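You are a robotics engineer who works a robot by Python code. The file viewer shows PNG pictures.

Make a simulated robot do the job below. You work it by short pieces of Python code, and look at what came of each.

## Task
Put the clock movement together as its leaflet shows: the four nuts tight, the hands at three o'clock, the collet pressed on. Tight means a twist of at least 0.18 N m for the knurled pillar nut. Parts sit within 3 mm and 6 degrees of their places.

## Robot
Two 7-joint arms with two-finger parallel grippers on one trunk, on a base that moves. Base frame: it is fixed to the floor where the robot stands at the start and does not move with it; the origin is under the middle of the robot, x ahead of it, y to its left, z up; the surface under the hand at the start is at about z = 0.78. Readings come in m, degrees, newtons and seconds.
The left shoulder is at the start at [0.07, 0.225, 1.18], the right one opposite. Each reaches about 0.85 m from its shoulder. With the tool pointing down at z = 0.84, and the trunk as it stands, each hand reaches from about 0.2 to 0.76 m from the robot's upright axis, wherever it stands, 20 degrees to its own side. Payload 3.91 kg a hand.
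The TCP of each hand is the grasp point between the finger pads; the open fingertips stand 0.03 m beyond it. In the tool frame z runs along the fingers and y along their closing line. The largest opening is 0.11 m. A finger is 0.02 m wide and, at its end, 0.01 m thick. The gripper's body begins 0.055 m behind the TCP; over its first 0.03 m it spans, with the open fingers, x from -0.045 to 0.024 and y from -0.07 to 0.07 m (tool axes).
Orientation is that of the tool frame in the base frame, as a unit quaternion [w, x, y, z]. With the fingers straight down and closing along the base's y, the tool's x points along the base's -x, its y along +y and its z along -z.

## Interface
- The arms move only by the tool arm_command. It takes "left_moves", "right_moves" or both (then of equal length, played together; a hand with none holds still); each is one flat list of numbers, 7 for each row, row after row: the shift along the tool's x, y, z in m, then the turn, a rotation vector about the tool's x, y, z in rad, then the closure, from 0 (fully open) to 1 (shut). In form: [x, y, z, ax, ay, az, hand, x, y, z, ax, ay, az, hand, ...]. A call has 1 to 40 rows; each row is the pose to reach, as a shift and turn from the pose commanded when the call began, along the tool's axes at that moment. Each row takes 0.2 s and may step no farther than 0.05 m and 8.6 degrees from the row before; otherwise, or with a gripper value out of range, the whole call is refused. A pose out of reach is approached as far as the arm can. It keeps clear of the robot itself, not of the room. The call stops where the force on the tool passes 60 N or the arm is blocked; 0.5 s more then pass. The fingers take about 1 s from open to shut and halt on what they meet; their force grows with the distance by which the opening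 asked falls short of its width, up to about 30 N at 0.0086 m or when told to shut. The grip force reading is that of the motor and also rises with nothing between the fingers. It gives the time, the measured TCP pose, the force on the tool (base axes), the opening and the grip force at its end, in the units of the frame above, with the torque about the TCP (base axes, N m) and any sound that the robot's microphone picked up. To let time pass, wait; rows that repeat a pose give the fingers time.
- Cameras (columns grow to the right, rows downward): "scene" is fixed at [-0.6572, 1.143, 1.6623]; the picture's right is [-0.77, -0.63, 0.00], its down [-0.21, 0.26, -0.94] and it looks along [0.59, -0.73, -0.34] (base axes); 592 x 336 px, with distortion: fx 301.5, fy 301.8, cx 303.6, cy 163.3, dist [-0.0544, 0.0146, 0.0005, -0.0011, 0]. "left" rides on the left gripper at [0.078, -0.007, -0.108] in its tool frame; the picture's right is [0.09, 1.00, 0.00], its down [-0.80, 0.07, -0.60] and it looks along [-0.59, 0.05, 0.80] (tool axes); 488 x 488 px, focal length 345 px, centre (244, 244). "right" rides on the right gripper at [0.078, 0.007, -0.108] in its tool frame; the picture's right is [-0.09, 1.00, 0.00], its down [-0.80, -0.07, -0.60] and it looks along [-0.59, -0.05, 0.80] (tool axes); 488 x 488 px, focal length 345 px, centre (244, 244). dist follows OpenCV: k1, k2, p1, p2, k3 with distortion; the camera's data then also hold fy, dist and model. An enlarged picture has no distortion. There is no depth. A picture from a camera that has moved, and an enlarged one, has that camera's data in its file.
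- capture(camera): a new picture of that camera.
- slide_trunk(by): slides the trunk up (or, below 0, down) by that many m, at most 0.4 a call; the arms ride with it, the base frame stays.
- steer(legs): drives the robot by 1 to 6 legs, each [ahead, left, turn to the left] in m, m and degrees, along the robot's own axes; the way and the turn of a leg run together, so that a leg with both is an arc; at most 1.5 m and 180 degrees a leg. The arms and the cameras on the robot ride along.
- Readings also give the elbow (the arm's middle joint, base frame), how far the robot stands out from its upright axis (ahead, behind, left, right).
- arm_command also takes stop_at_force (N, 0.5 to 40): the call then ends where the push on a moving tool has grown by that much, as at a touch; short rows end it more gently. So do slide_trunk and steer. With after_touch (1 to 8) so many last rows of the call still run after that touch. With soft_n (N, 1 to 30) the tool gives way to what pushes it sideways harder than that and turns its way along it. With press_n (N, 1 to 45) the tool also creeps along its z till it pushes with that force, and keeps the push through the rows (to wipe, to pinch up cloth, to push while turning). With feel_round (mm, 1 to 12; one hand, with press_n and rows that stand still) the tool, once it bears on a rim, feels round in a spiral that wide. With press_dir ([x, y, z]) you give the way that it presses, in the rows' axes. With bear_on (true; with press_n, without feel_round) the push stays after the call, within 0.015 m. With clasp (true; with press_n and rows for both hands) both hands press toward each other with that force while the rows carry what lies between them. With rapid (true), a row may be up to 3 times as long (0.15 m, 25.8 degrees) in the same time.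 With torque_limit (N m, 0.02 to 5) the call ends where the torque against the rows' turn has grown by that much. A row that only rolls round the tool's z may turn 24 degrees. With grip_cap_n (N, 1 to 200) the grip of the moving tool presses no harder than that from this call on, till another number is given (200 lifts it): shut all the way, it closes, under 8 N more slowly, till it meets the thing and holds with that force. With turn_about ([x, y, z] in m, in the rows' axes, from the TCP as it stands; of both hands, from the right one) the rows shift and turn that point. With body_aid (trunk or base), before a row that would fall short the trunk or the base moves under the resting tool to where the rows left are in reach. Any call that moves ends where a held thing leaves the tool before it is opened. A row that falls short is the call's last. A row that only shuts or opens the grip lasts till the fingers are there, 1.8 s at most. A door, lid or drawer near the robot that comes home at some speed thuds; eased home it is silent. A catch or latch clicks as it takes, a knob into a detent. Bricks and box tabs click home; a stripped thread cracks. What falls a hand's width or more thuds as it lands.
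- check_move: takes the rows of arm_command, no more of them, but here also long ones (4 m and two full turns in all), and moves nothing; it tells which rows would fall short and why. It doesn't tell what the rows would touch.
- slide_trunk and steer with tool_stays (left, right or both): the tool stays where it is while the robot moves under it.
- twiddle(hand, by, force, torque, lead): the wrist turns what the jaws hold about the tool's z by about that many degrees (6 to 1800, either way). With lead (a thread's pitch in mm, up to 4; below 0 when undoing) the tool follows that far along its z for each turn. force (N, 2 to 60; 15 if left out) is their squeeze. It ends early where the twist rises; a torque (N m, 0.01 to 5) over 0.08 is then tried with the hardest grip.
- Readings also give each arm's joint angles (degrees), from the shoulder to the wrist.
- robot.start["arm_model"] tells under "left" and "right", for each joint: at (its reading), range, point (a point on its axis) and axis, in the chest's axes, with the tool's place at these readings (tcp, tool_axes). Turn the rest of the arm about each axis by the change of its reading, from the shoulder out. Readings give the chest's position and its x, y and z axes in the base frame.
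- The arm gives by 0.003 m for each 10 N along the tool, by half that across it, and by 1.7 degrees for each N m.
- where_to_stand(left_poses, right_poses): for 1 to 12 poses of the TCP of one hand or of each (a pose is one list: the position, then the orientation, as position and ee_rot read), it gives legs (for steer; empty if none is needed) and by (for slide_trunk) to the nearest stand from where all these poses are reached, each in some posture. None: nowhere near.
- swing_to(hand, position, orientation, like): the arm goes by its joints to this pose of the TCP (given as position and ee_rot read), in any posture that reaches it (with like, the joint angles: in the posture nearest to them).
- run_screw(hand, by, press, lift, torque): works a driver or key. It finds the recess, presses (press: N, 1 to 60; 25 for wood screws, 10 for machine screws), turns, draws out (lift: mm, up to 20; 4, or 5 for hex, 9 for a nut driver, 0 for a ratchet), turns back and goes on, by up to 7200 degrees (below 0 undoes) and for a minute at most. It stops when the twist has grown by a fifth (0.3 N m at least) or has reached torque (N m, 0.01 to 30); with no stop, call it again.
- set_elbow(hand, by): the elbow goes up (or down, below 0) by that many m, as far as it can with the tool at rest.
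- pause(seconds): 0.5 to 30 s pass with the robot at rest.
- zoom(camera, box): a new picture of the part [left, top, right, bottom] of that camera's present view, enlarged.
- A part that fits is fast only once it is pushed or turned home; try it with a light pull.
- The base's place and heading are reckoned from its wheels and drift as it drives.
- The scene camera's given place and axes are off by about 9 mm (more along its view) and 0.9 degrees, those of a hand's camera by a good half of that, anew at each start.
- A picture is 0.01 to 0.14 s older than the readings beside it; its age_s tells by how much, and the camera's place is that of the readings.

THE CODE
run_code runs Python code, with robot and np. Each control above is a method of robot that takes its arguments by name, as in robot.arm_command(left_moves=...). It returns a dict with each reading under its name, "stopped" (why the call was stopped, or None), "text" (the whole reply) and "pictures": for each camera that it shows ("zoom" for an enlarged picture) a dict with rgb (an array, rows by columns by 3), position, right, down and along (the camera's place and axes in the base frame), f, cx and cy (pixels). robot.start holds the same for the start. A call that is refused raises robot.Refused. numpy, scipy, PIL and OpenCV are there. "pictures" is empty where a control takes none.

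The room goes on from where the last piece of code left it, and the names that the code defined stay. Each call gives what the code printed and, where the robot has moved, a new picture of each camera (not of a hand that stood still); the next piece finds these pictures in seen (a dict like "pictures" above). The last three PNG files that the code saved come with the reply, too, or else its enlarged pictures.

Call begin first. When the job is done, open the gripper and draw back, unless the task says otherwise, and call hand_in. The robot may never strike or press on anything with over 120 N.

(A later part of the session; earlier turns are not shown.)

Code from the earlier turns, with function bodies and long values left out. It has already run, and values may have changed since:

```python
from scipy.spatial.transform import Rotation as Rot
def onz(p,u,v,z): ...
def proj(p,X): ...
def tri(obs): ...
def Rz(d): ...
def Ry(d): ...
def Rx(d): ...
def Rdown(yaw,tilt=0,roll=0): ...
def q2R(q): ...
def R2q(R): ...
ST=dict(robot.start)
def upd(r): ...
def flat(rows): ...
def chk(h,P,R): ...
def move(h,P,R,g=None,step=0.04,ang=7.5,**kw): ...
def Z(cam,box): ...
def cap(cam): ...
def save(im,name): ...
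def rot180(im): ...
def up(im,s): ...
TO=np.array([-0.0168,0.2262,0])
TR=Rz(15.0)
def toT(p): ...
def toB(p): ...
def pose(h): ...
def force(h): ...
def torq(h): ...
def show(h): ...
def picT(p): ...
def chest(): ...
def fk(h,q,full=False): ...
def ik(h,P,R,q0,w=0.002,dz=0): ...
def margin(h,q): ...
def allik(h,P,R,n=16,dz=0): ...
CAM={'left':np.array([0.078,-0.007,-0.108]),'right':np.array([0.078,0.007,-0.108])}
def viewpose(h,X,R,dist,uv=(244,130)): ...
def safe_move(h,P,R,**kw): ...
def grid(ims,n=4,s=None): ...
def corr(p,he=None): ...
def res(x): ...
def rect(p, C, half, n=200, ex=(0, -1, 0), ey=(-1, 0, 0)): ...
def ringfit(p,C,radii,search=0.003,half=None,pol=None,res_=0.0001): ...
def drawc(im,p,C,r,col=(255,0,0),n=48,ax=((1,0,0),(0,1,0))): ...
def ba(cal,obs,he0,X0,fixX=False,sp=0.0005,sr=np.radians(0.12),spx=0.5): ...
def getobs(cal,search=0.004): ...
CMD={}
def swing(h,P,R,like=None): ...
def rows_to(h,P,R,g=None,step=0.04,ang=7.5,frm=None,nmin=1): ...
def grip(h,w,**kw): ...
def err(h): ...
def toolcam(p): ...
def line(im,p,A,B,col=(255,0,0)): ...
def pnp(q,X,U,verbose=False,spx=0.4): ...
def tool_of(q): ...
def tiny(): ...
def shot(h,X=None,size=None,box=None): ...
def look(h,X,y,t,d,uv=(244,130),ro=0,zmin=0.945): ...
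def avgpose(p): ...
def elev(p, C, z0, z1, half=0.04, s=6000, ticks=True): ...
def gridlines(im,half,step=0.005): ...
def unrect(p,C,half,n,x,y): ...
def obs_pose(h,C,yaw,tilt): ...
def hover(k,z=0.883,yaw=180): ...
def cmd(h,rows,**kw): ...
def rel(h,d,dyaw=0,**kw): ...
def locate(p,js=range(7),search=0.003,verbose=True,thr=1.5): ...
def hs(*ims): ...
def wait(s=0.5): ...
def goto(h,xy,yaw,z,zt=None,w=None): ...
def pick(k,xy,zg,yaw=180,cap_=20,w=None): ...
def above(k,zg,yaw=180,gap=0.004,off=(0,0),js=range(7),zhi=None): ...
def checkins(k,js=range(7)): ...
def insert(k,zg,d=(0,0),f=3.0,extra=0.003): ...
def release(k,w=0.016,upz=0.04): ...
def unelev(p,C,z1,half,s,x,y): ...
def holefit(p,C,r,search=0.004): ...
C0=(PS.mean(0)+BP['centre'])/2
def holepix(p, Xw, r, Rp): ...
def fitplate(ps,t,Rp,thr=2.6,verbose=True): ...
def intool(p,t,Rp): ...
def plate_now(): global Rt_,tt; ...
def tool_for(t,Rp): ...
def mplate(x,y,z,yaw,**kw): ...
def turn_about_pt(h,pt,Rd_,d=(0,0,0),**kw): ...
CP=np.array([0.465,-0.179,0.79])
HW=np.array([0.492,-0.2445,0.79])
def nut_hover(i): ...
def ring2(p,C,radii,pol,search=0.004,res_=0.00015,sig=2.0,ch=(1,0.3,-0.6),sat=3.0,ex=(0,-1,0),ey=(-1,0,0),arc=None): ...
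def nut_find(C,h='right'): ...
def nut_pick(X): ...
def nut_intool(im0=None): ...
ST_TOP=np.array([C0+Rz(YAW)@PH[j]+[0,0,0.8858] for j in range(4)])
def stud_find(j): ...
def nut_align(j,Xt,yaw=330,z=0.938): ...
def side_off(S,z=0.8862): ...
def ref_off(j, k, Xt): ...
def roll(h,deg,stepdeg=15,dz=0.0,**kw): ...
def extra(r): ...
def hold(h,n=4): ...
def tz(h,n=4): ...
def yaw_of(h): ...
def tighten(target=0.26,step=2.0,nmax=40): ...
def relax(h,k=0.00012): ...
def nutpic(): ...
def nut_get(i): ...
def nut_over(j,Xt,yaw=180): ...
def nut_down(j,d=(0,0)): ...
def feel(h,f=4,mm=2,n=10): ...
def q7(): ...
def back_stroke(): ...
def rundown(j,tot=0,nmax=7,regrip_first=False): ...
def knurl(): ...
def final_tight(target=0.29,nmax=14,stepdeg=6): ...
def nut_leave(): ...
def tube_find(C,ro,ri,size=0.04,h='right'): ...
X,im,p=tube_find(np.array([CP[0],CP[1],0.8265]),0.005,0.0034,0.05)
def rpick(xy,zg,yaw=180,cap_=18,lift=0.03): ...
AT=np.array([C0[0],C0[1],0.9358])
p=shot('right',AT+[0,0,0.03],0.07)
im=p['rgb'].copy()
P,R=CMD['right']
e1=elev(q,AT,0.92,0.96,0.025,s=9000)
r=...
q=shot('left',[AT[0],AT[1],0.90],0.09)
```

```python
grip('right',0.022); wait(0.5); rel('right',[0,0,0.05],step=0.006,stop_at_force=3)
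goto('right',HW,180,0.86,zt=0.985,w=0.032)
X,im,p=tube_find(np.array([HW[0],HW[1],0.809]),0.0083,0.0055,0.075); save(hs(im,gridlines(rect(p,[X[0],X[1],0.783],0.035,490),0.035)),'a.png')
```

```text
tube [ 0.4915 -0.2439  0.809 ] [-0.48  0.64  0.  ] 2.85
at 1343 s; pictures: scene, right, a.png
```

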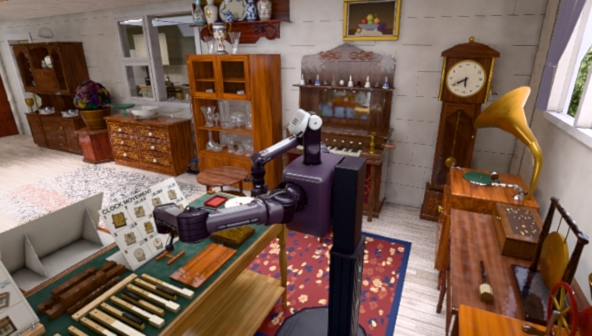

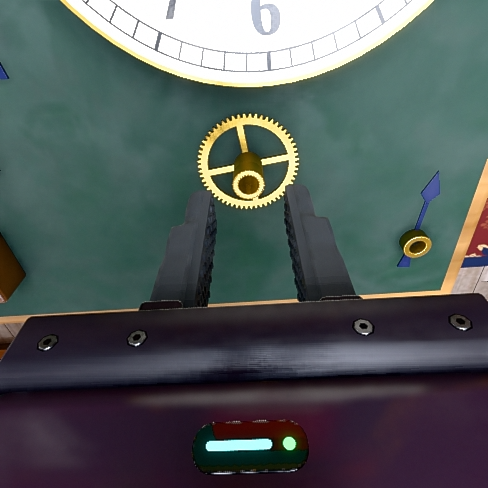

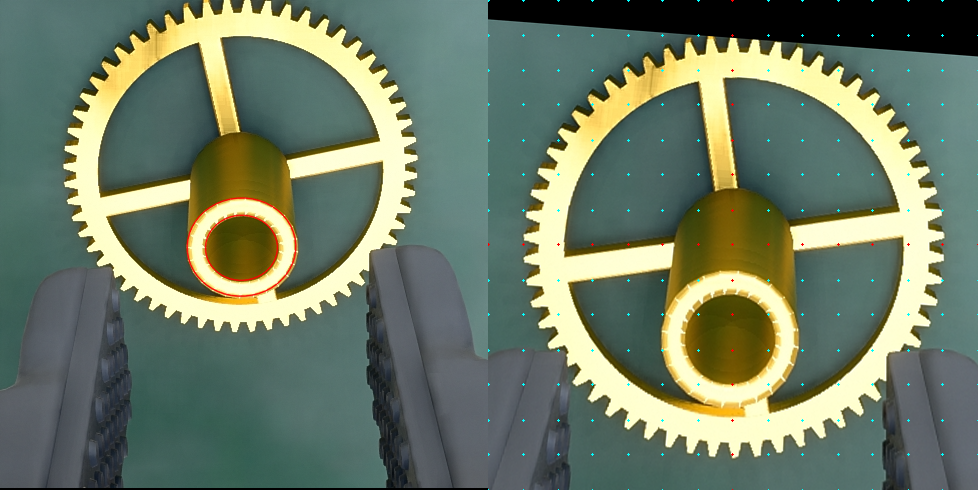

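```python
p1=rpick([X[0]+0.0006,X[1]-0.0003],0.822,yaw=187.6)
goto('right',AT,180.4,0.985,zt=1.0)
q=shot('left',AT+[0,0,0.005],0.08); e1=elev(q,AT,0.91,0.965,0.035,s=7000)
p=shot('right',AT,0.06)
save(hs(e1,p['rgb']),'a.png'); show('right')
```

```text
right p [ 0.4913 -0.2447  0.8237] ytr [-172.51   -0.07    0.25] F [-0.1 -0.2  0.6] T [ 0.    0.   -0.02] w 0.0325 gf 0.0 q [103.4, 44.7, -125.7, 96.2, -62.4, 6.9, -47.3]
right p [ 0.4911 -0.2445  0.8234] ytr [-172.63    0.34   -0.07] F [ 1.1 -0.5  0.2] T [ 0.01 -0.02  0.  ] w 0.0163 gf 17.0 q [103.3, 44.7, -125.6, 95.9, -62.4, 7.3, -47.5]
right p [ 0.4936 -0.2444  0.8511] ytr [-172.63    0.34   -0.07] F [ 0.2 -1.1  0.1] T [0.   0.   0.03] w 0.0163 gf 15.9 q [106.5, 45.7, -124.2, 97.4, -66.0, 9.2, -47.2]
right p [0.5081 0.0009 0.9856] ytr [-179.71   -0.02   -0.11] F [-0.3 -0.7 -0.5] T [ 0.   -0.02 -0.02] w 0.0163 gf 16.5 q [119.5, 8.4, -116.0, 84.8, -70.5, 30.8, -14.9]
at 1358 s; pictures: scene, right, c.png, a.png
```

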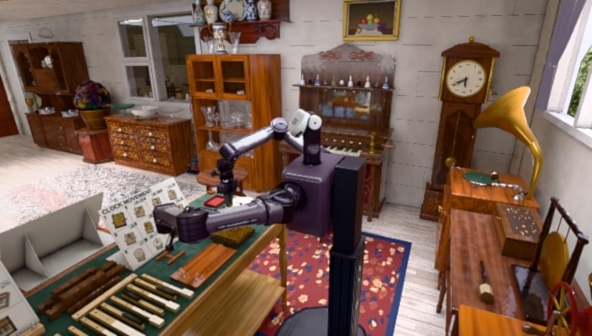

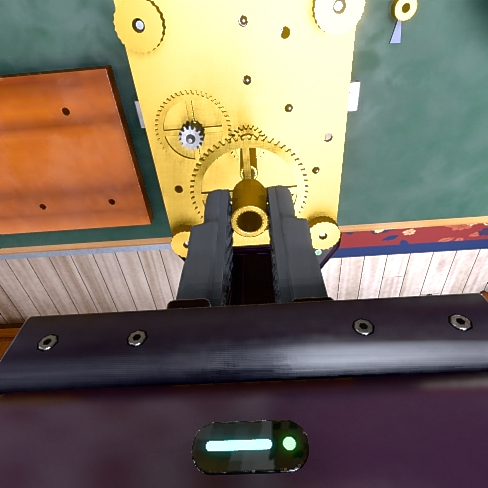

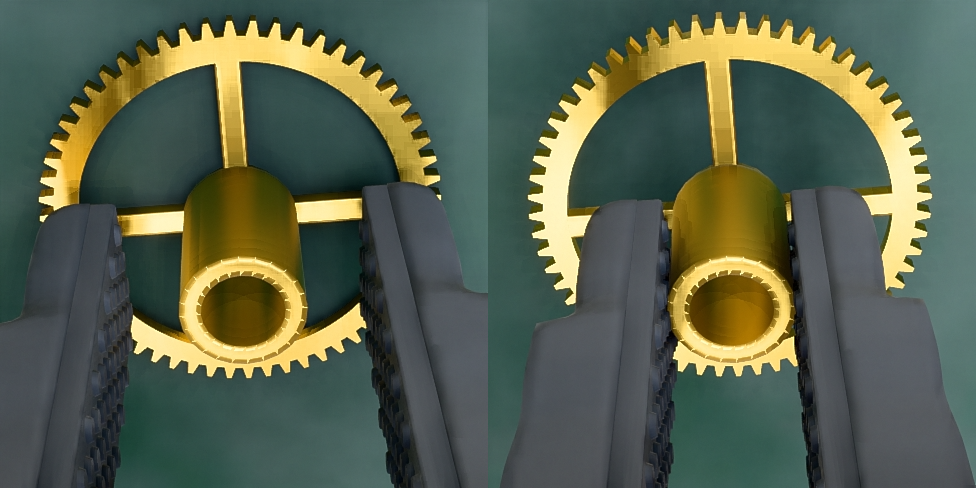

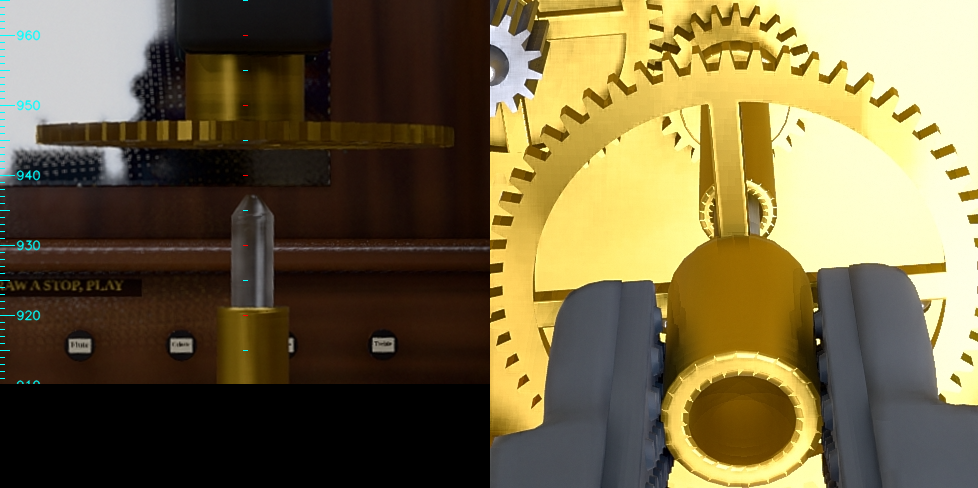

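```python
rel('right',[-0.001,0,0]); rel('right',[0,0,-0.0215],step=0.002,stop_at_force=2.5); wait(0.9); show('right')
q=shot('left',AT-[0,0,0.012],0.08); e1=elev(q,AT,0.90,0.945,0.035,s=9000)
p=shot('right',AT-[0,0,0.02],0.06)
save(hs(e1,p['rgb']),'a.png')
```

```text
right p [0.5086 0.0017 0.9628] ytr [-179.71   -0.02   -0.11] F [-0.  -0.1 -0.9] T [ 0.03 -0.03 -0.02] w 0.0163 gf 16.5 q [117.1, 8.4, -116.6, 85.3, -68.9, 28.4, -14.1]
at 1362 s; pictures: scene, right, a.png
```

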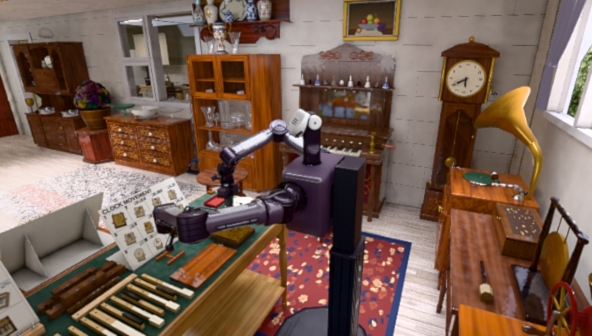

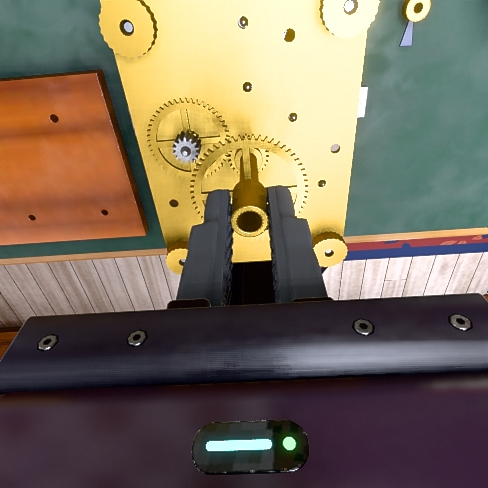

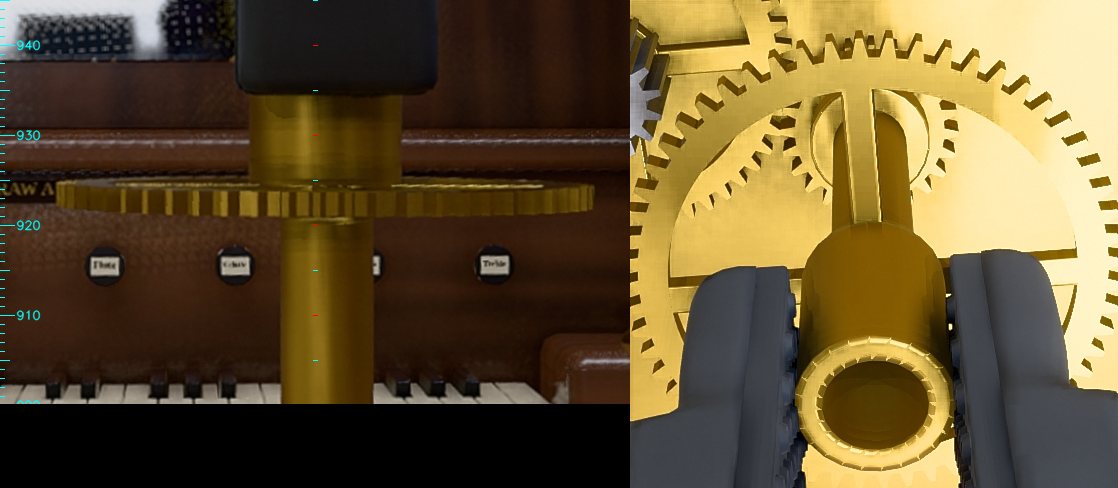

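```python
r=rel('right',[0,0,-0.008],step=0.0005,stop_at_force=3.5); wait(0.5); show('right')
if not r['stopped']:
    r=rel('right',[0,0,-0.036],step=0.001,stop_at_force=4); wait(0.7); show('right')
print('expected seat',0.822+0.1035)
q=shot('left',[AT[0],AT[1],0.90],0.09); save(hs(elev(q,AT,0.865,0.945,0.04,s=7000),shot('right',AT-[0,0,0.05],0.09)['rgb']),'a.png')
```

```text
STOPPED: stopped in row 7 (right hand): the force on the tool changed by as much as was asked; the commanded pose now lies on the row's line, as far along as the tool go
right p [0.5086 0.003  0.963 ] ytr [-179.83   -0.13   -0.1 ] F [-0.1  0.9 -0.3] T [-0.01 -0.01  0.  ] w 0.0163 gf 16.6 q [117.0, 8.2, -116.5, 85.2, -68.9, 28.3, -14.0]
expected seat 0.9255
at 1364 s; pictures: scene, a.png
```

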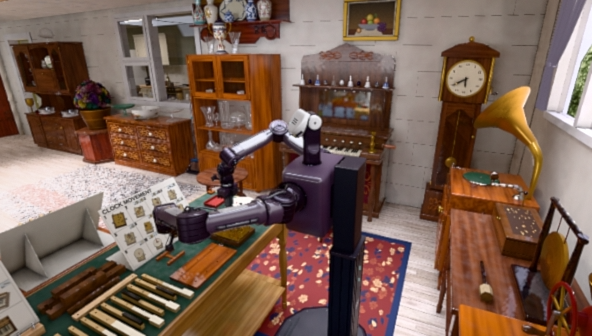

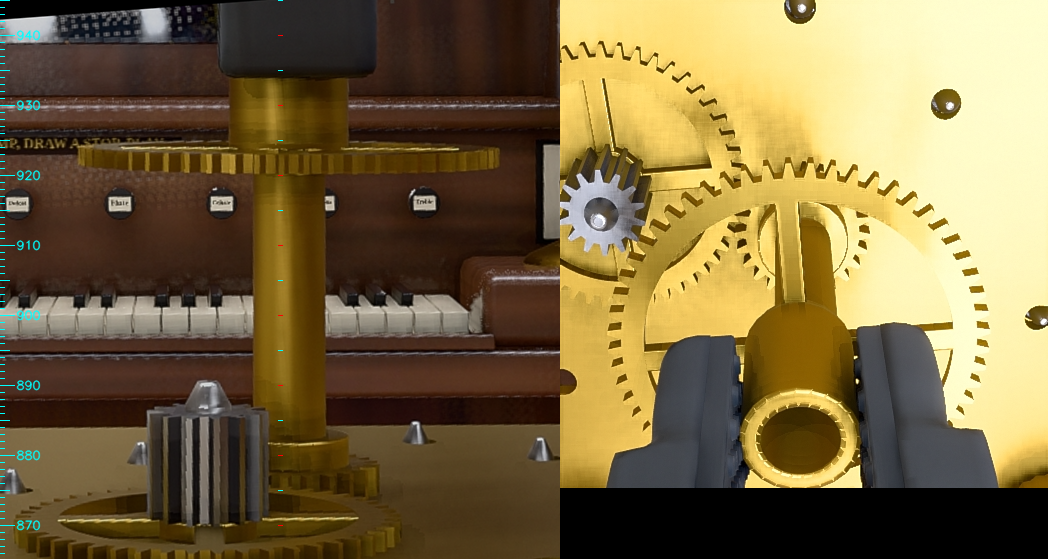

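```python
rel('right',[0,-0.0008,0.0005]); wait(0.7)
r=rel('right',[0,0,-0.008],step=0.0005,stop_at_force=3.5); wait(0.5); show('right')
if not r['stopped']:
    r=rel('right',[0,0,-0.036],step=0.001,stop_at_force=4); wait(0.7); show('right')
print('expected seat',0.822+0.1035)
q=shot('left',[AT[0],AT[1],0.90],0.09); save(hs(elev(q,AT,0.865,0.945,0.04,s=7000),shot('right',AT-[0,0,0.05],0.09)['rgb']),'a.png')
```

```text
STOPPED: stopped in row 5 (right hand): the force on the tool changed by as much as was asked; the commanded pose now lies on the row's line, as far along as the tool go
right p [0.5082 0.0007 0.9631] ytr [-179.83   -0.11    0.02] F [ 0.5 -0.   0.1] T [0.   0.01 0.02] w 0.0163 gf 16.4 q [116.9, 8.6, -116.5, 85.4, -68.9, 28.2, -14.1]
expected seat 0.9255
at 1368 s; pictures: scene, a.png
```

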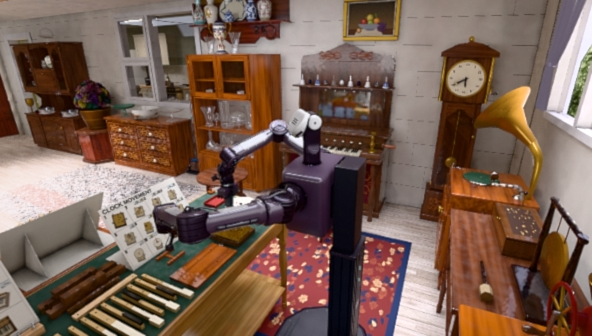

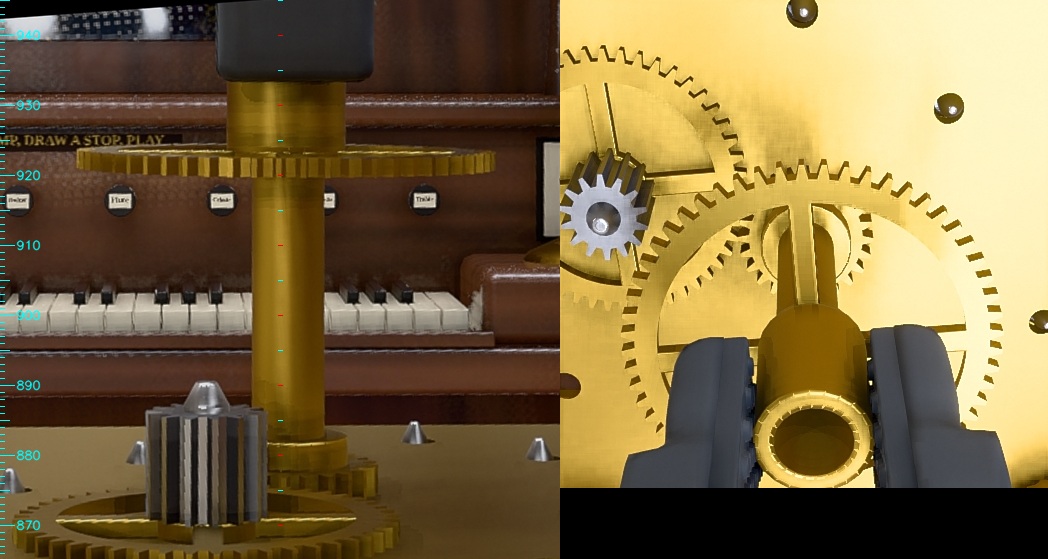

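```python
r=feel('right',f=3,mm=2)
q=shot('left',[AT[0],AT[1],0.90],0.09); save(hs(elev(q,AT,0.865,0.945,0.04,s=7000),shot('right',AT-[0,0,0.05],0.09)['rgb']),'a.png')
```

```text
STOPPED: stopped in row 10 (right hand): it sank and bears again, or is held from two sides; the commanded pose is now the measured one
left_mean force: [0.03, -0.04, 0.1]
right_mean force: [-0.06, 0.03, 0.82]
right joints allow a turn about the tool's z of: [190.0, -180.0]
the right tool went since the first touch: [0.0004, 0.0034, 0.0]
stopped in row 10 (right hand): it sank and bears again, or is held from two sides; the commanded pose is now the measured one
right p [0.5089 0.0046 0.9235] ytr [-179.71    0.32    0.65] F [-0.9 -2.6 -0.5] T [-0.14  0.04  0.03] w 0.0163 gf 16.9 q [112.4, 6.9, -117.9, 83.7, -67.1, 25.0, -13.9]
at 1381 s; pictures: scene, right, a.png
```

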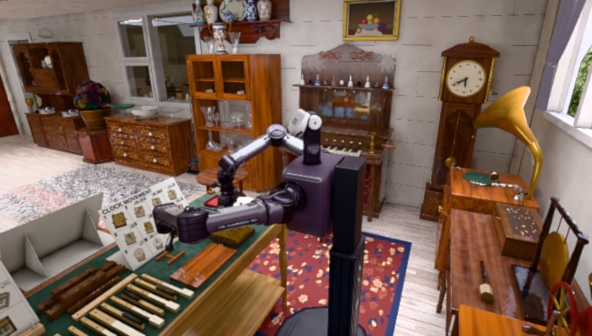

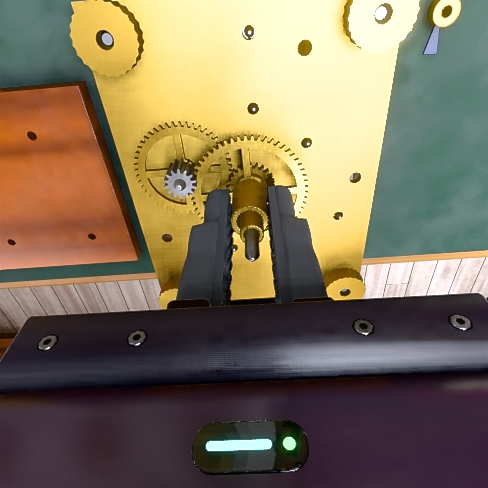

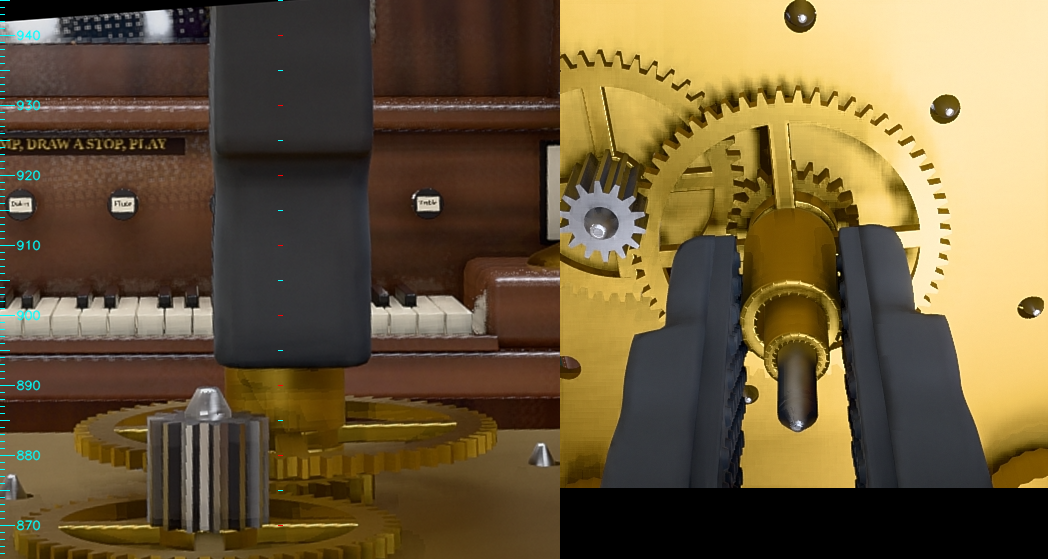

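```python
rel('right',[0,-0.002,0]); wait(0.6); show('right')
grip('right',0.03); wait(0.5); rel('right',[0,0,0.06],step=0.006,stop_at_force=3); wait(0.5)
q=shot('left',[AT[0],AT[1],0.90],0.09); save(hs(elev(q,AT,0.865,0.945,0.04,s=7000),shot('right',AT-[0,0,0.04],0.09)['rgb']),'b.png')
grip('right',0.11); move('right',[0.51,-0.1,1.03],Rdown(120),step=0.03); swing('right',[0.53,-0.22,1.03],Rdown(90))
DL=np.array([0.63,-0.255,0.819])
for y,t_,d in((30,0,0.33),(45,0,0.33),(20,5,0.33)):
    R=Rdown(y,t_);P=viewpose('right',DL,R,d,(244,110)); print(P,chk('right',P,R)[:100])
look('right',DL,20,5,0.33,(244,110)); d1=shot('right',DL,0.22); show('right')
save(gridlines(rect(d1,DL,0.11,990),0.11,0.01),'a.png')
```

```text
right p [0.5093 0.0033 0.9225] ytr [-179.71    0.14    0.21] F [0.1 0.2 0.6] T [ 0.02 -0.01  0.01] w 0.0163 gf 16.2 q [112.4, 7.5, -117.8, 84.2, -66.8, 24.7, -13.8]
[ 0.6219 -0.2591  1.0284] every row is in reach
[ 0.6232 -0.261   1.0284] every row is in reach
[ 0.6042 -0.2638  1.0268] every row is in reach
right p [ 0.6037 -0.2641  1.0259] ytr [19.85  4.75 -0.17] F [-0.3 -0.1  0.4] T [-0.01 -0.01 -0.01] w 0.1101 gf 0.0 q [122.0, 32.8, -126.0, 70.5, -77.0, 30.0, 104.3]
at 1394 s; pictures: scene, right, b.png, a.png
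```

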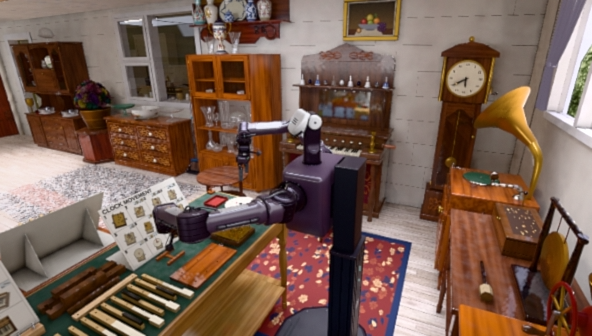

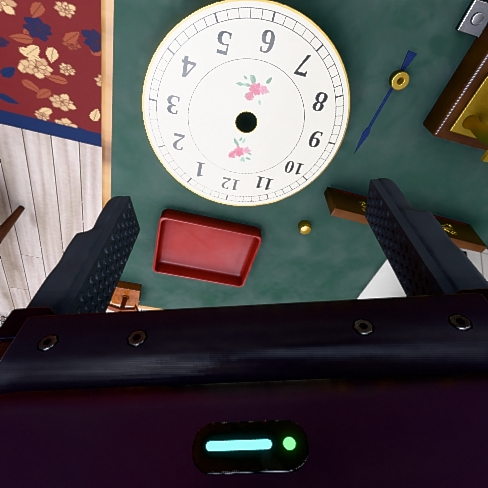

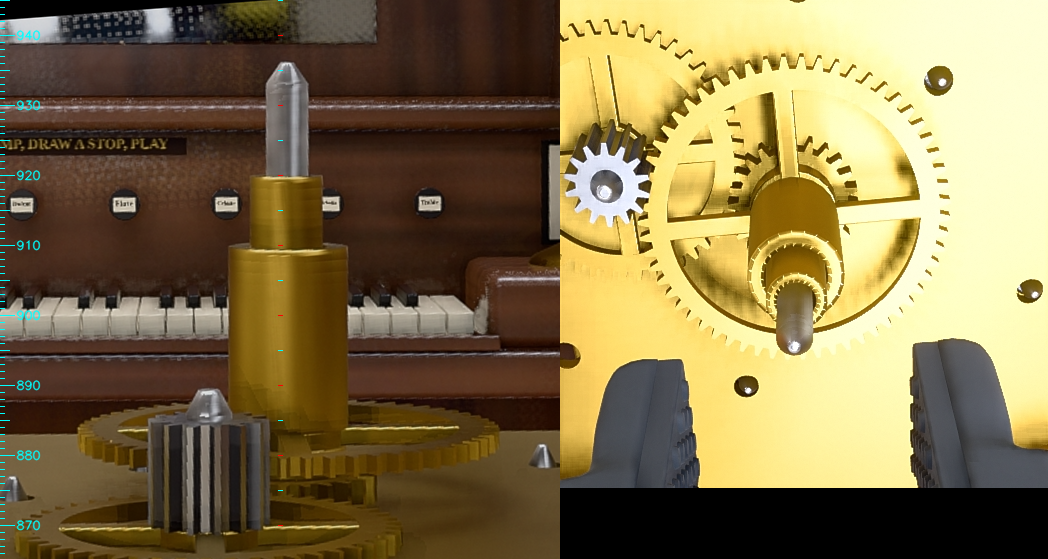

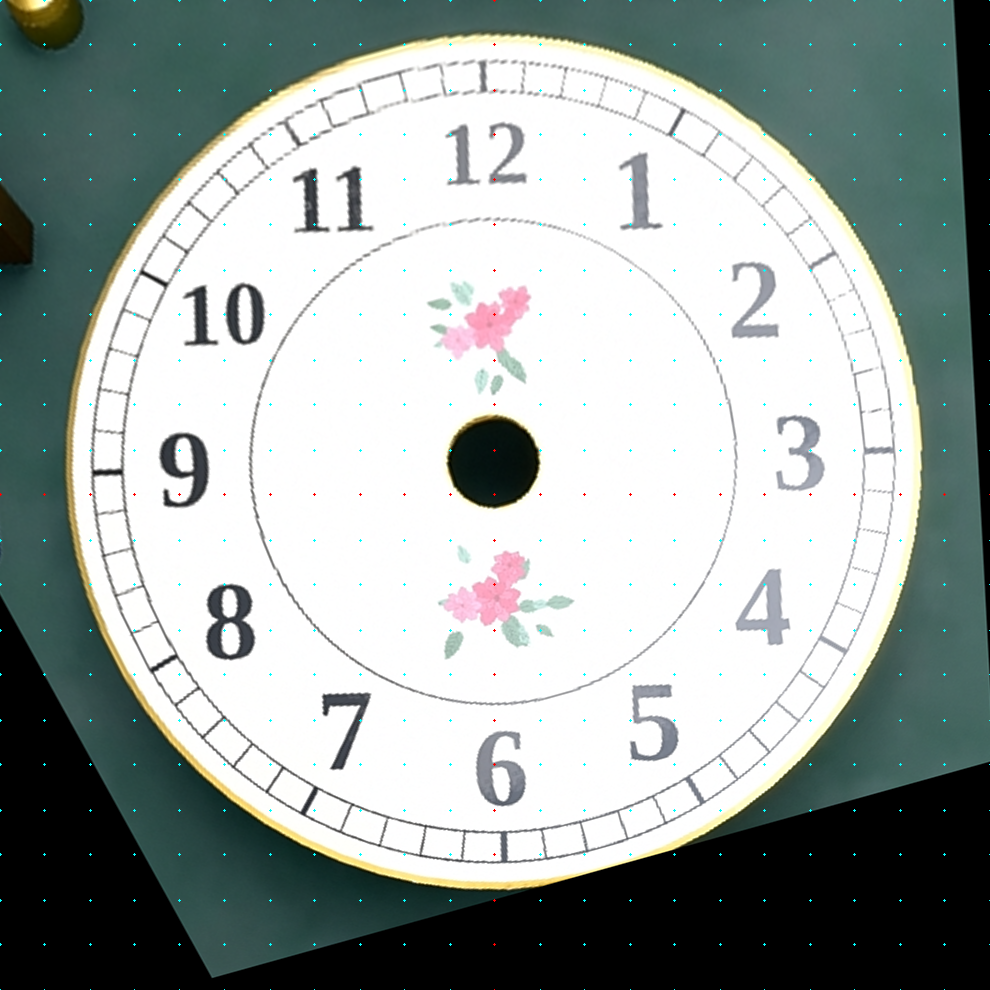

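```python
pf=shot('right'); 
DC=np.array([0.6375,-0.2547,0.819])
save(gridlines(rect(pf,[0.64,-0.38,0.781],0.16,960),0.16,0.01),'a.png')
def Rside(az,cam=1,pitch=0):
    # tool z level, pointing to azimuth az (degrees from +u); fingers close up and down; cam=+1: camera on the left of z
    z=np.array([np.cos(np.radians(az)),np.sin(np.radians(az)),0]); x=cam*np.array([-z[1],z[0],0]); y=np.cross(z,x)
    R=np.stack([x,y,z],1); return Rot.from_rotvec(np.array([-z[1],z[0],0])*np.radians(pitch)).as_matrix()@R
for az in (90,75):
  for cam in (1,-1):
    R=Rside(az,cam); z=R[:,2]
    poses=[list(map(float,toB(P)))+R2q(TR@R) for P in (DC-z*0.092,DC-z*0.14,DC-z*0.092+[0,0,0.16],np.array([C0[0],C0[1],0.98])-z*0.092,np.array([C0[0],C0[1],0.908])-z*0.092)]
    r=robot.where_to_stand(right_poses=poses); print(az,cam,r['text'][:300].replace('\n',' | '))
```

```text
90 1 legs: [[0.075, -0.225, 0.0]] | by: -0.2
90 -1 legs: [[0.075, -0.225, 0.0]] | by: -0.2
75 1 legs: [[0.075, -0.075, 0.0]] | by: -0.2
75 -1 legs: [[0.075, -0.075, 0.0]] | by: -0.2
at 1394 s; pictures: scene, a.png
```

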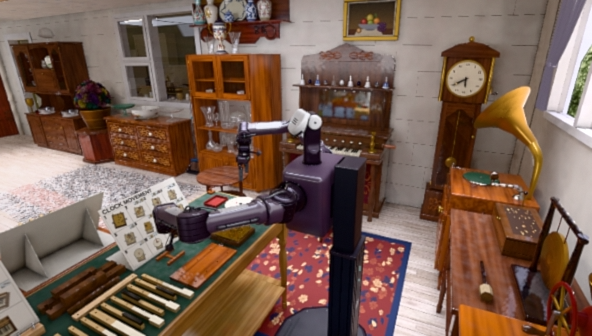

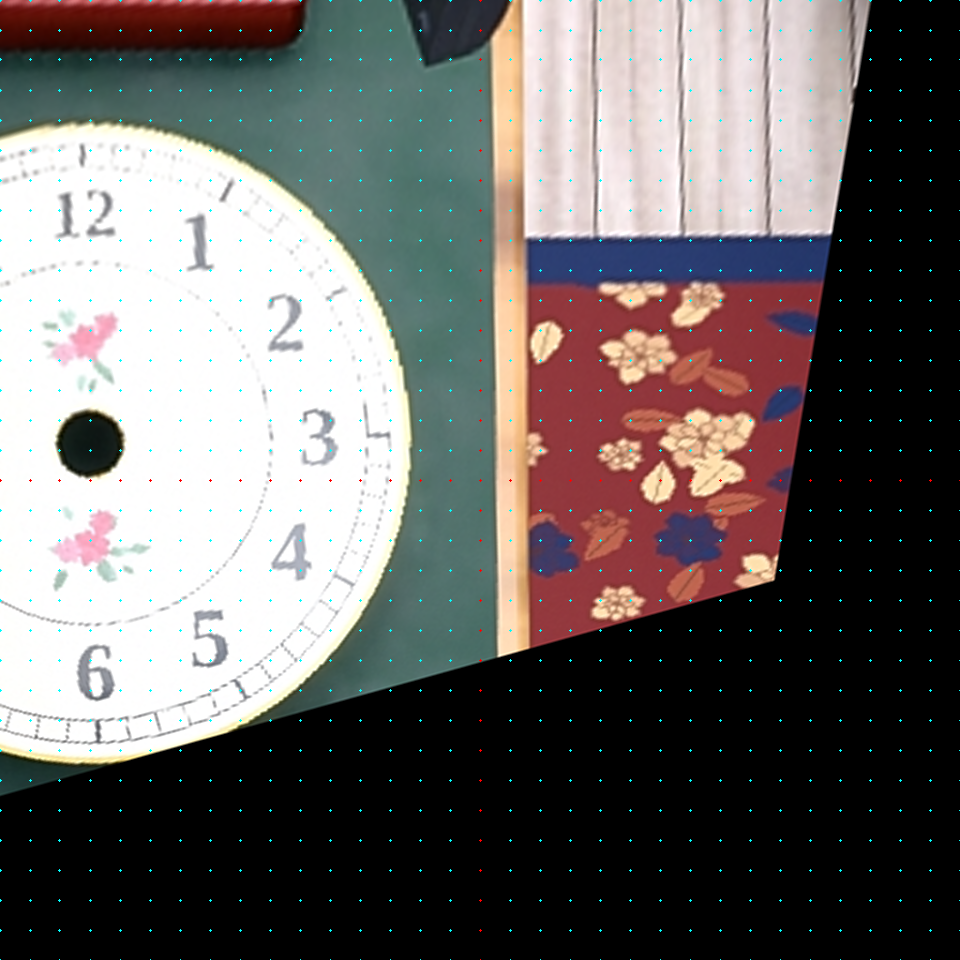

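```python
print(chest()[0],ST['trunk travel left (down, up)'])
for sh in ([0.04,-0.225,-0.2],[0.04,-0.25,-0.12]):
  sh=np.array(sh)
  for cam in (1,-1):
    R=Rside(90,cam); z=R[:,2]
    Ps=[DC-z*0.092,DC-z*0.15,DC-z*0.092+[0,0,0.17],np.array([C0[0],C0[1],0.99])-z*0.092,np.array([C0[0],C0[1],0.908])-z*0.092]
    for q in allik('right',Ps[0]-sh,R,8)[:3]:
        print(sh,cam)
        for P in Ps:
            q,e,a=ik('right',P-sh,R,q); print('   ',q.round(0),round(e,4),round(a,1),'elbow',(fk('right',q,True)[2][3]+sh).round(2))
```

```text
[0.0054 0.0147 1.1704] [-0.663, 0.277]
[ 0.04  -0.225 -0.2  ] 1
    [  85.   43. -120.   65.   55.   62. -156.] 0.0 0.0 elbow [ 0.34 -0.63  0.94]
    [  78.   46. -111.   58.   59.   72. -149.] 0.0 0.0 elbow [ 0.33 -0.64  0.92]
    [ 105.   50. -119.   75.   43.   62. -148.] 0.0 0.0 elbow [ 0.31 -0.65  1.02]
    [ 113.   34. -116.  106.   23.   20. -164.] 0.0 0.0 elbow [ 0.35 -0.59  1.06]
    [ 106.   31. -124.  105.   31.   19. -172.] 0.0 0.0 elbow [ 0.37 -0.58  1.04]
[ 0.04  -0.225 -0.2  ] -1
    [ 65.  47. -69.  70. -35.  66. -41.] 0.0 0.0 elbow [ 0.31 -0.65  0.89]
    [ 69.  51. -75.  65. -34.  74. -42.] 0.0 0.0 elbow [ 0.3  -0.66  0.9 ]
    [ 80.  51. -65.  77. -34.  63. -21.] 0.0 0.0 elbow [ 0.31 -0.66  0.94]
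    [ 68.  32. -57. 106. -29.  18. -13.] 0.0 0.0 elbow [ 0.36 -0.58  0.88]
    [ 57.  31. -57. 105. -28.  19. -24.] 0.0 0.0 elbow [ 0.34 -0.58  0.84]
[ 0.04 -0.25 -0.12] 1
    [ 59.  37. -65.  57. -49.  65. 118.] 0.0 0.0 elbow [ 0.33 -0.63  0.93]
    [ 64.  41. -73.  53. -49.  74. 117.] 0.0 0.0 elbow [ 0.33 -0.65  0.95]
    [ 65.  43. -50.  73. -54.  55. 136.] 0.0 0.0 elbow [ 0.33 -0.66  0.97]
    [ 45.  15. -38. 100. -50.   9. 143.] 0.0 0.0 elbow [ 0.33 -0.53  0.85]
    [ 38.  17. -42.  96. -47.  13. 132.] 0.0 0.0 elbow [ 0.3  -0.54  0.83]
[ 0.04 -0.25 -0.12] 1
    [  73.   35. -118.   53.   60.   63. -157.] 0.0 0.0 elbow [ 0.35 -0.62  0.97]
    [  67.   37. -107.   46.   63.   74. -152.] 0.0 0.0 elbow [ 0.34 -0.63  0.95]
    [  98.   46. -122.   75.   46.   58. -155.] 0.0 0.0 elbow [ 0.33 -0.67  1.07]
    [ 107.   26. -124.  102.   32.   16. -170.] 0.0 0.0 elbow [ 0.38 -0.58  1.12]
    [ 102.   18. -136.   96.   46.   14. -172.] 0.0 0.0 elbow [ 0.4  -0.54  1.1 ]
[ 0.04 -0.25 -0.12] -1
    [ 61.  40. -72.  62. -34.  66. -50.] 0.0 0.0 elbow [ 0.33 -0.64  0.94]
    [ 64.  44. -78.  58. -32.  75. -49.] 0.0 0.0 elbow [ 0.32 -0.66  0.95]
    [ 71.  48. -64.  77. -34.  60. -30.] 0.0 0.0 elbow [ 0.32 -0.68  0.99]
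    [ 59.  28. -60. 103. -27.  17. -24.] 0.0 0.0 elbow [ 0.35 -0.59  0.92]
    [ 50.  27. -61.  98. -27.  20. -36.] 0.0 0.0 elbow [ 0.33 -0.58  0.88]
at 1394 s; pictures: none, as the robot has not moved
```

```python
safe_move('left',[0.48,0.25,1.02],Rdown(250,15)); safe_move('left',[0.45,0.40,1.14],Rdown(200))
safe_move('right',[0.45,-0.30,1.14],Rdown(90))
show('left');show('right')
r=upd(robot.steer(legs=[[0.04,-0.25,0]])); print(r['stopped'],ST['robot x, y, heading'],ST['chest axes'])
r=upd(robot.slide_trunk(by=-0.14)); print(r['stopped']); wait(2)
CMD['left']=pose('left');CMD['right']=pose('right'); show('left');show('right'); print(chest())
```

```text
SKIP left hand would fall short: row 5, 6, 7 (row 5: joint 3, 5 at its end (1 is at the shoulder); short by 0.029 m and 7.0 degrees; another posture of the arm reaches the last pose; with body_aid the robot looks for a place from which the rows are in reach)
left p [0.477  0.2556 1.0244] ytr [-109.92   15.21    0.08] F [ 0.   0.  -0.5] T [-0.03 -0.    0.  ] w 0.1097 gf 0.0 q [132.1, 48.7, -126.1, 98.9, -76.8, 38.8, 26.6]
right p [ 0.4497 -0.3001  1.1409] ytr [90.21 -0.07  0.09] F [-0.   0.3 -0.3] T [ 0.02 -0.01  0.01] w 0.1101 gf 0.0 q [160.2, 40.8, -146.2, 99.8, -84.3, 46.0, 35.9]
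None [0.0856, -0.0077, 14.8] [[0.9664, 0.2571, -0.0037], [-0.2571, 0.9664, -0.0001], [0.0035, 0.0011, 1.0]]
None
left p [0.5184 0.0028 0.9055] ytr [-110.31   14.89   -0.04] F [-2.4  4.7 42.8] T [0.38 0.56 0.1 ] w 0.1097 gf 0.2 q [133.4, 48.8, -127.1, 96.1, -78.8, 40.6, 22.7]
right p [ 0.4885 -0.5529  1.002 ] ytr [89.7 -0.   0. ] F [ 0.8  0.1 -0.5] T [-0.02 -0.03  0.01] w 0.1101 gf 0.1 q [159.0, 38.8, -144.4, 99.9, -83.7, 46.5, 38.5]
(array([ 0.0377, -0.2525,  1.0318]), array([[ 1.    ,  0.0015, -0.0009],
       [-0.0015,  1.    , -0.001 ],
       [ 0.0009,  0.001 ,  1.    ]]))
at 1405 s; pictures: scene, right, left
```

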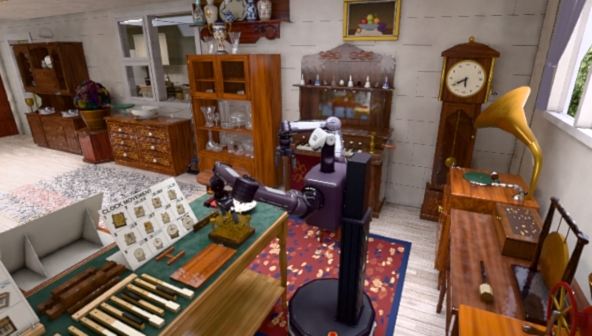

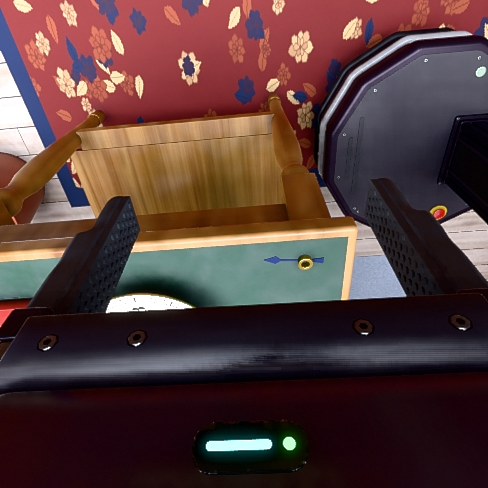

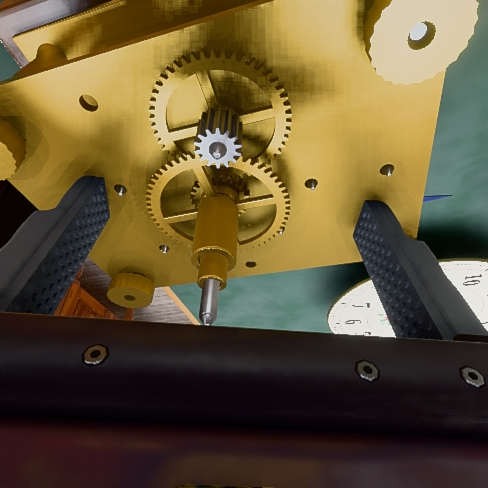

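```python
print(r['text'][-700:])
rel('left',[0,0,0.04],step=0.01); show('left')
rel('left',[0,0,0.08],step=0.02); wait(0.7); show('left'); print(err('left'))
```

```text
width: 0.1097
left_grasp_force: 0.0
left_joint angles: [133.4, 48.8, -127.1, 96.1, -78.8, 40.5, 22.7]
left_elbow: [0.1985, 0.4795, 1.164]
right_position: [0.5964, -0.181, 1.0003]
right_ee_rot: [0.0, 0.792, -0.61, 0.0]
right_wrist_force: [-0.2, 0.7, 0.1]
right_torque: [-0.03, 0.02, 0.02]
right_width: 0.1101
right_grasp_force: 0.0
right_joint angles: [159.0, 39.0, -144.4, 100.2, -83.7, 46.3, 38.7]
right_elbow: [0.3563, -0.3535, 1.2488]
trunk travel left (down, up): [-0.522, 0.418]
robot x, y, heading: [0.0855, -0.0077, 14.8]
stands out: [0.554, 0.265, 0.519, 0.487]
chest position: [0.085, -0.008, 1.0321]
chest axes: [[0.9662, 0.2576, 0.0008], [-0.2576, 0.9662, 0.0012], [-0.0005, -0.0014, 1.0]]
left p [0.5179 0.0066 0.9249] ytr [-110.13   15.13   -0.14] F [-0.4 -1.1  0.1] T [ 0.01 -0.   -0.03] w 0.1097 gf 0.1 q [137.9, 47.5, -129.7, 96.1, -79.3, 44.0, 22.5]
left p [0.5179 0.0064 1.0049] ytr [-110.22   15.14   -0.12] F [-0.4 -1.   0.2] T [0. 0. 0.] w 0.1097 gf 0.0 q [151.9, 36.7, -141.7, 90.0, -80.0, 59.6, 17.2]
(array([-0.1, -0.2, -0. ]), array([-0.01, -0.01, -0.08]))
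at 1409 s; pictures: scene, left
```

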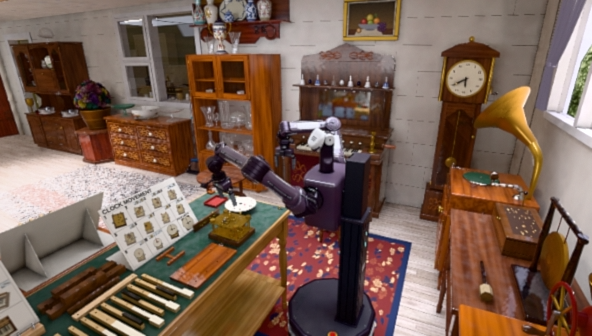

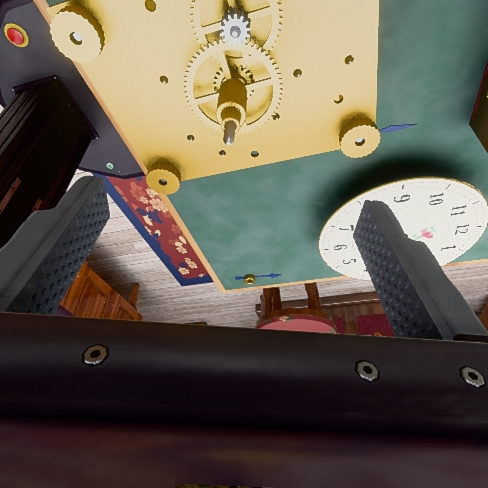

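```python
def safe_move(h,P,R,**kw):
    t=chk(h,P,R)
    if 'every row' not in t: raise RuntimeError('not in reach: '+t[:300])
    return move(h,P,R,**kw)
safe_move('left',[0.52,0.0,1.015],Rdown(200))
reg=[]
for P,y in (([0.54,0.0,1.015],180),([0.51,-0.04,1.015],90)):
    try: safe_move('left',P,Rdown(y))
    except RuntimeError as e: print(e); continue
    wait(0.7); 
    for j in range(4):
        C=ST_TOP[j]+[0,0,0.0037]; p=shot('left',C,0.05); uv=proj(p,C)
        if uv.min()<110 or uv.max()>378: continue
        X,sc=ring2(p,C,[0.0126,0.0034],[0,1],0.009); print(y,j,((X-C)*1000).round(2),round(sc,2)); im=p['rgb'].copy(); drawc(im,p,X,0.0126); drawc(im,p,X,0.0034); reg.append((j,X,sc,im))
save(grid([r_[3] for r_ in reg],4,300),'a.png')
```

```text
180 0 [1.05 3.45 0.  ] 2.67
180 1 [1.2 3.9 0. ] 2.58
180 2 [1.65 2.85 0.  ] 2.89
180 3 [2.25 3.6  0.  ] 2.89
90 0 [0.6  1.95 0.  ] 2.9
90 1 [1.05 2.25 0.  ] 2.7
90 2 [1.2 1.5 0. ] 2.63
90 3 [1.2 1.8 0. ] 2.68
at 1417 s; pictures: scene, left, a.png
```

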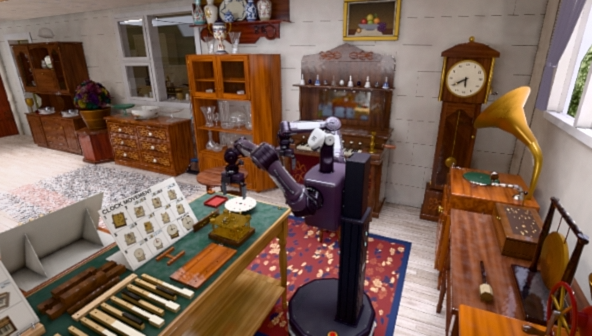

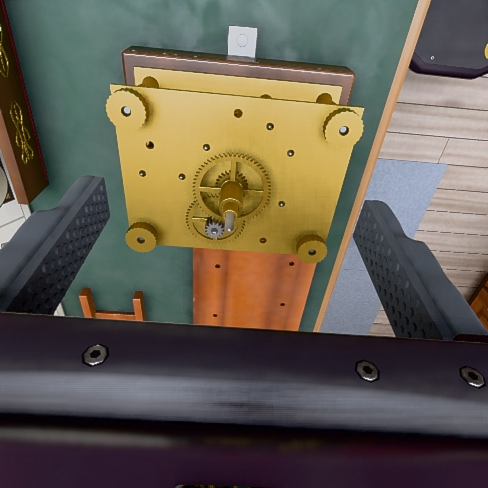

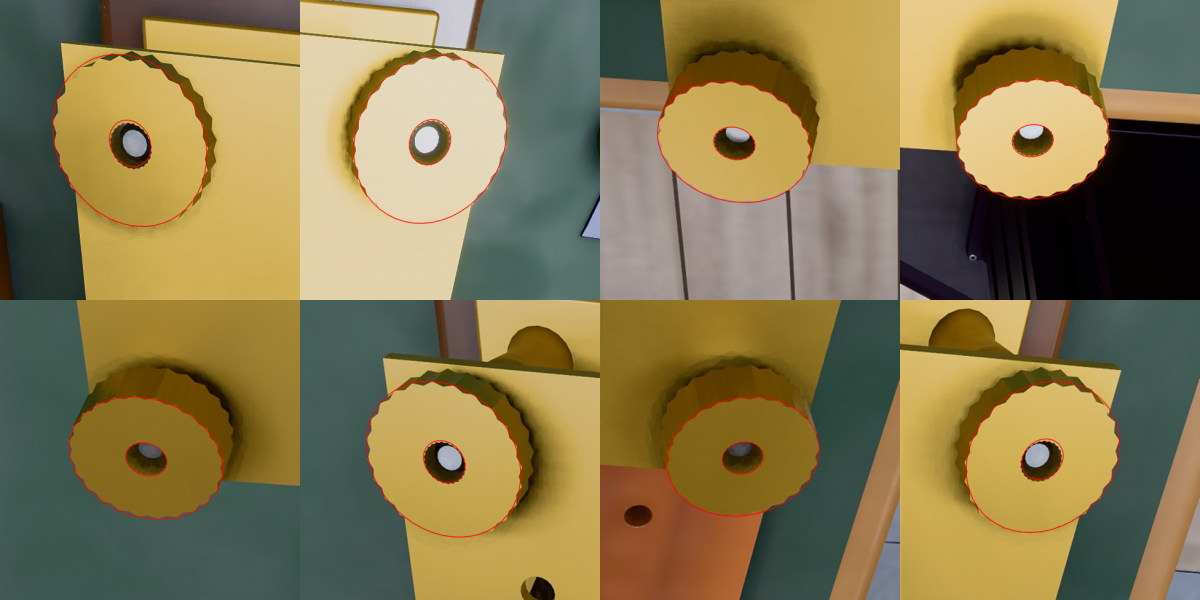

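```python
def reframe(d,yaw):
    global TO,TR
    cb={h:(toB(CMD[h][0]),TR@CMD[h][1]) for h in CMD}
    TRn=TR@Rz(yaw); TO=TO+TR@(C0+np.array(d))-TRn@C0; TR=TRn
    for h in cb: CMD[h]=(toT(cb[h][0]),TR.T@cb[h][1])
reframe([0.0013,0.0027,0],0.15)
safe_move('left',[0.50,0.08,1.02],Rdown(180)); safe_move('left',[0.50,0.17,1.0],Rdown(270,20))
for C,t_ in (([0.51,0.31,0.93],50),([0.49,0.29,0.93],50),([0.51,0.29,0.95],45)):
    R=Rdown(270,t_); print(C,chk('left',np.array(C)-R@CAM['left'],R)[:200])
R=Rdown(270,50); safe_move('left',np.array([0.51,0.31,0.93])-R@CAM['left'],R); wait(0.7); show('left')
q=shot('left',[0.51,0,0.87],0.2); save(elev(q,C0,0.79,0.945,0.1,s=6000),'a.png')
```

```text
Traceback (most recent call last):
  File "code122", line 8, in <module>
    safe_move('left',[0.50,0.08,1.02],Rdown(180)); safe_move('left',[0.50,0.17,1.0],Rdown(270,20))
    ~~~~~~~~~^^^^^^^^^^^^^^^^^^^^^^^^^^^^^^^^^^^^
  File "code121", line 4, in safe_move
    if 'every row' not in t: raise RuntimeError('not in reach: '+t[:300])
                             ^^^^^^^^^^^^^^^^^^^^^^^^^^^^^^^^^^^^^^^^^^^^
RuntimeError: not in reach: left hand would fall short: row 11, 12, 13 (row 11: joint 3, 5 at its end (1 is at the shoulder); short by 0.011 m and 7.0 degrees; another posture of the arm reaches the last pose; with body_aid the robot looks for a place from which the rows are in reach)
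at 1417 s; pictures: scene
```

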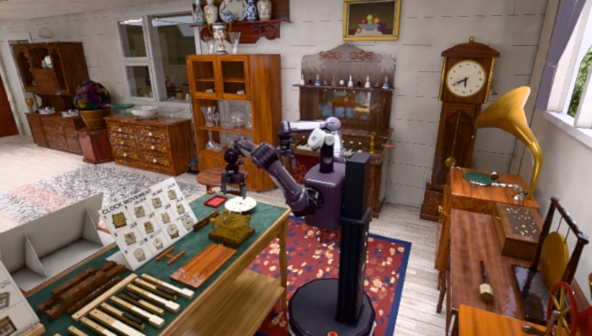

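```python
for C,y,t_ in (([0.51,0.31,0.95],270,48),([0.40,0.28,0.96],295,45),([0.33,0.20,0.97],315,42),([0.51,0.24,1.06],270,20)):
    R=Rdown(y,t_);P=np.array(C)-R@CAM['left']
    for q in allik('left',P,R,10)[:3]: print(C,y,t_,P.round(3),q.round(0),round(margin('left',q)),'elbow',fk('left',q,True)[2][3].round(2),'wrist',fk('left',q,True)[2][5].round(2))
show('left')
```

```text
[0.51, 0.31, 0.95] 270 48 [0.517 0.177 0.935] [-23. 127.  -7.  78. -10.  86.  55.] 20 elbow [0.2  0.21 1.18] wrist [0.52 0.32 1.06]
[0.51, 0.31, 0.95] 270 48 [0.517 0.177 0.935] [ 120.   67. -147.   58.   84.  109.  149.] 0 elbow [0.23 0.24 1.08] wrist [0.52 0.32 1.06]
[0.4, 0.28, 0.96] 295 45 [0.462 0.164 0.938] [ 25. 116. -28. 102. -46.  58.  53.] 31 elbow [0.07 0.25 1.15] wrist [0.41 0.29 1.07]
[0.4, 0.28, 0.96] 295 45 [0.462 0.164 0.938] [162.  29. 130.  99.  68.  52. 114.] 8 elbow [0.2  0.13 1.27] wrist [0.41 0.29 1.07]
[0.33, 0.2, 0.97] 315 42 [0.427 0.113 0.941] [ 63. 118. -49. 126. -52.  37.  78.] 18 elbow [0.   0.24 1.1 ] wrist [0.34 0.2  1.08]
[0.33, 0.2, 0.97] 315 42 [0.427 0.113 0.941] [161.   5. 118. 124.  70.  31. 119.] 9 elbow [0.21 0.01 1.31] wrist [0.34 0.2  1.08]
[0.33, 0.2, 0.97] 315 42 [0.427 0.113 0.941] [-49.  73.  83. 122. -84.  26.  71.] 0 elbow [0.06 0.26 0.98] wrist [0.34 0.2  1.08]
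[0.51, 0.24, 1.06] 270 20 [0.517 0.13  0.984] [-18. 141.   9.  86. -61.  67.  28.] 6 elbow [0.2  0.16 1.24] wrist [0.52 0.19 1.16]
[0.51, 0.24, 1.06] 270 20 [0.517 0.13  0.984] [154.  13. 143.  86.  64.  66. 110.] 4 elbow [0.25 0.05 1.28] wrist [0.52 0.19 1.16]
left p [ 0.508  -0.0438  1.016 ] ytr [89.8   0.09  0.07] F [0.2 1.  0.1] T [ 0.01  0.01 -0.03] w 0.1097 gf 0.2 q [157.9, 25.5, -141.4, 98.5, -72.8, 54.8, -126.7]
at 1417 s; pictures: none, as the robot has not moved
```

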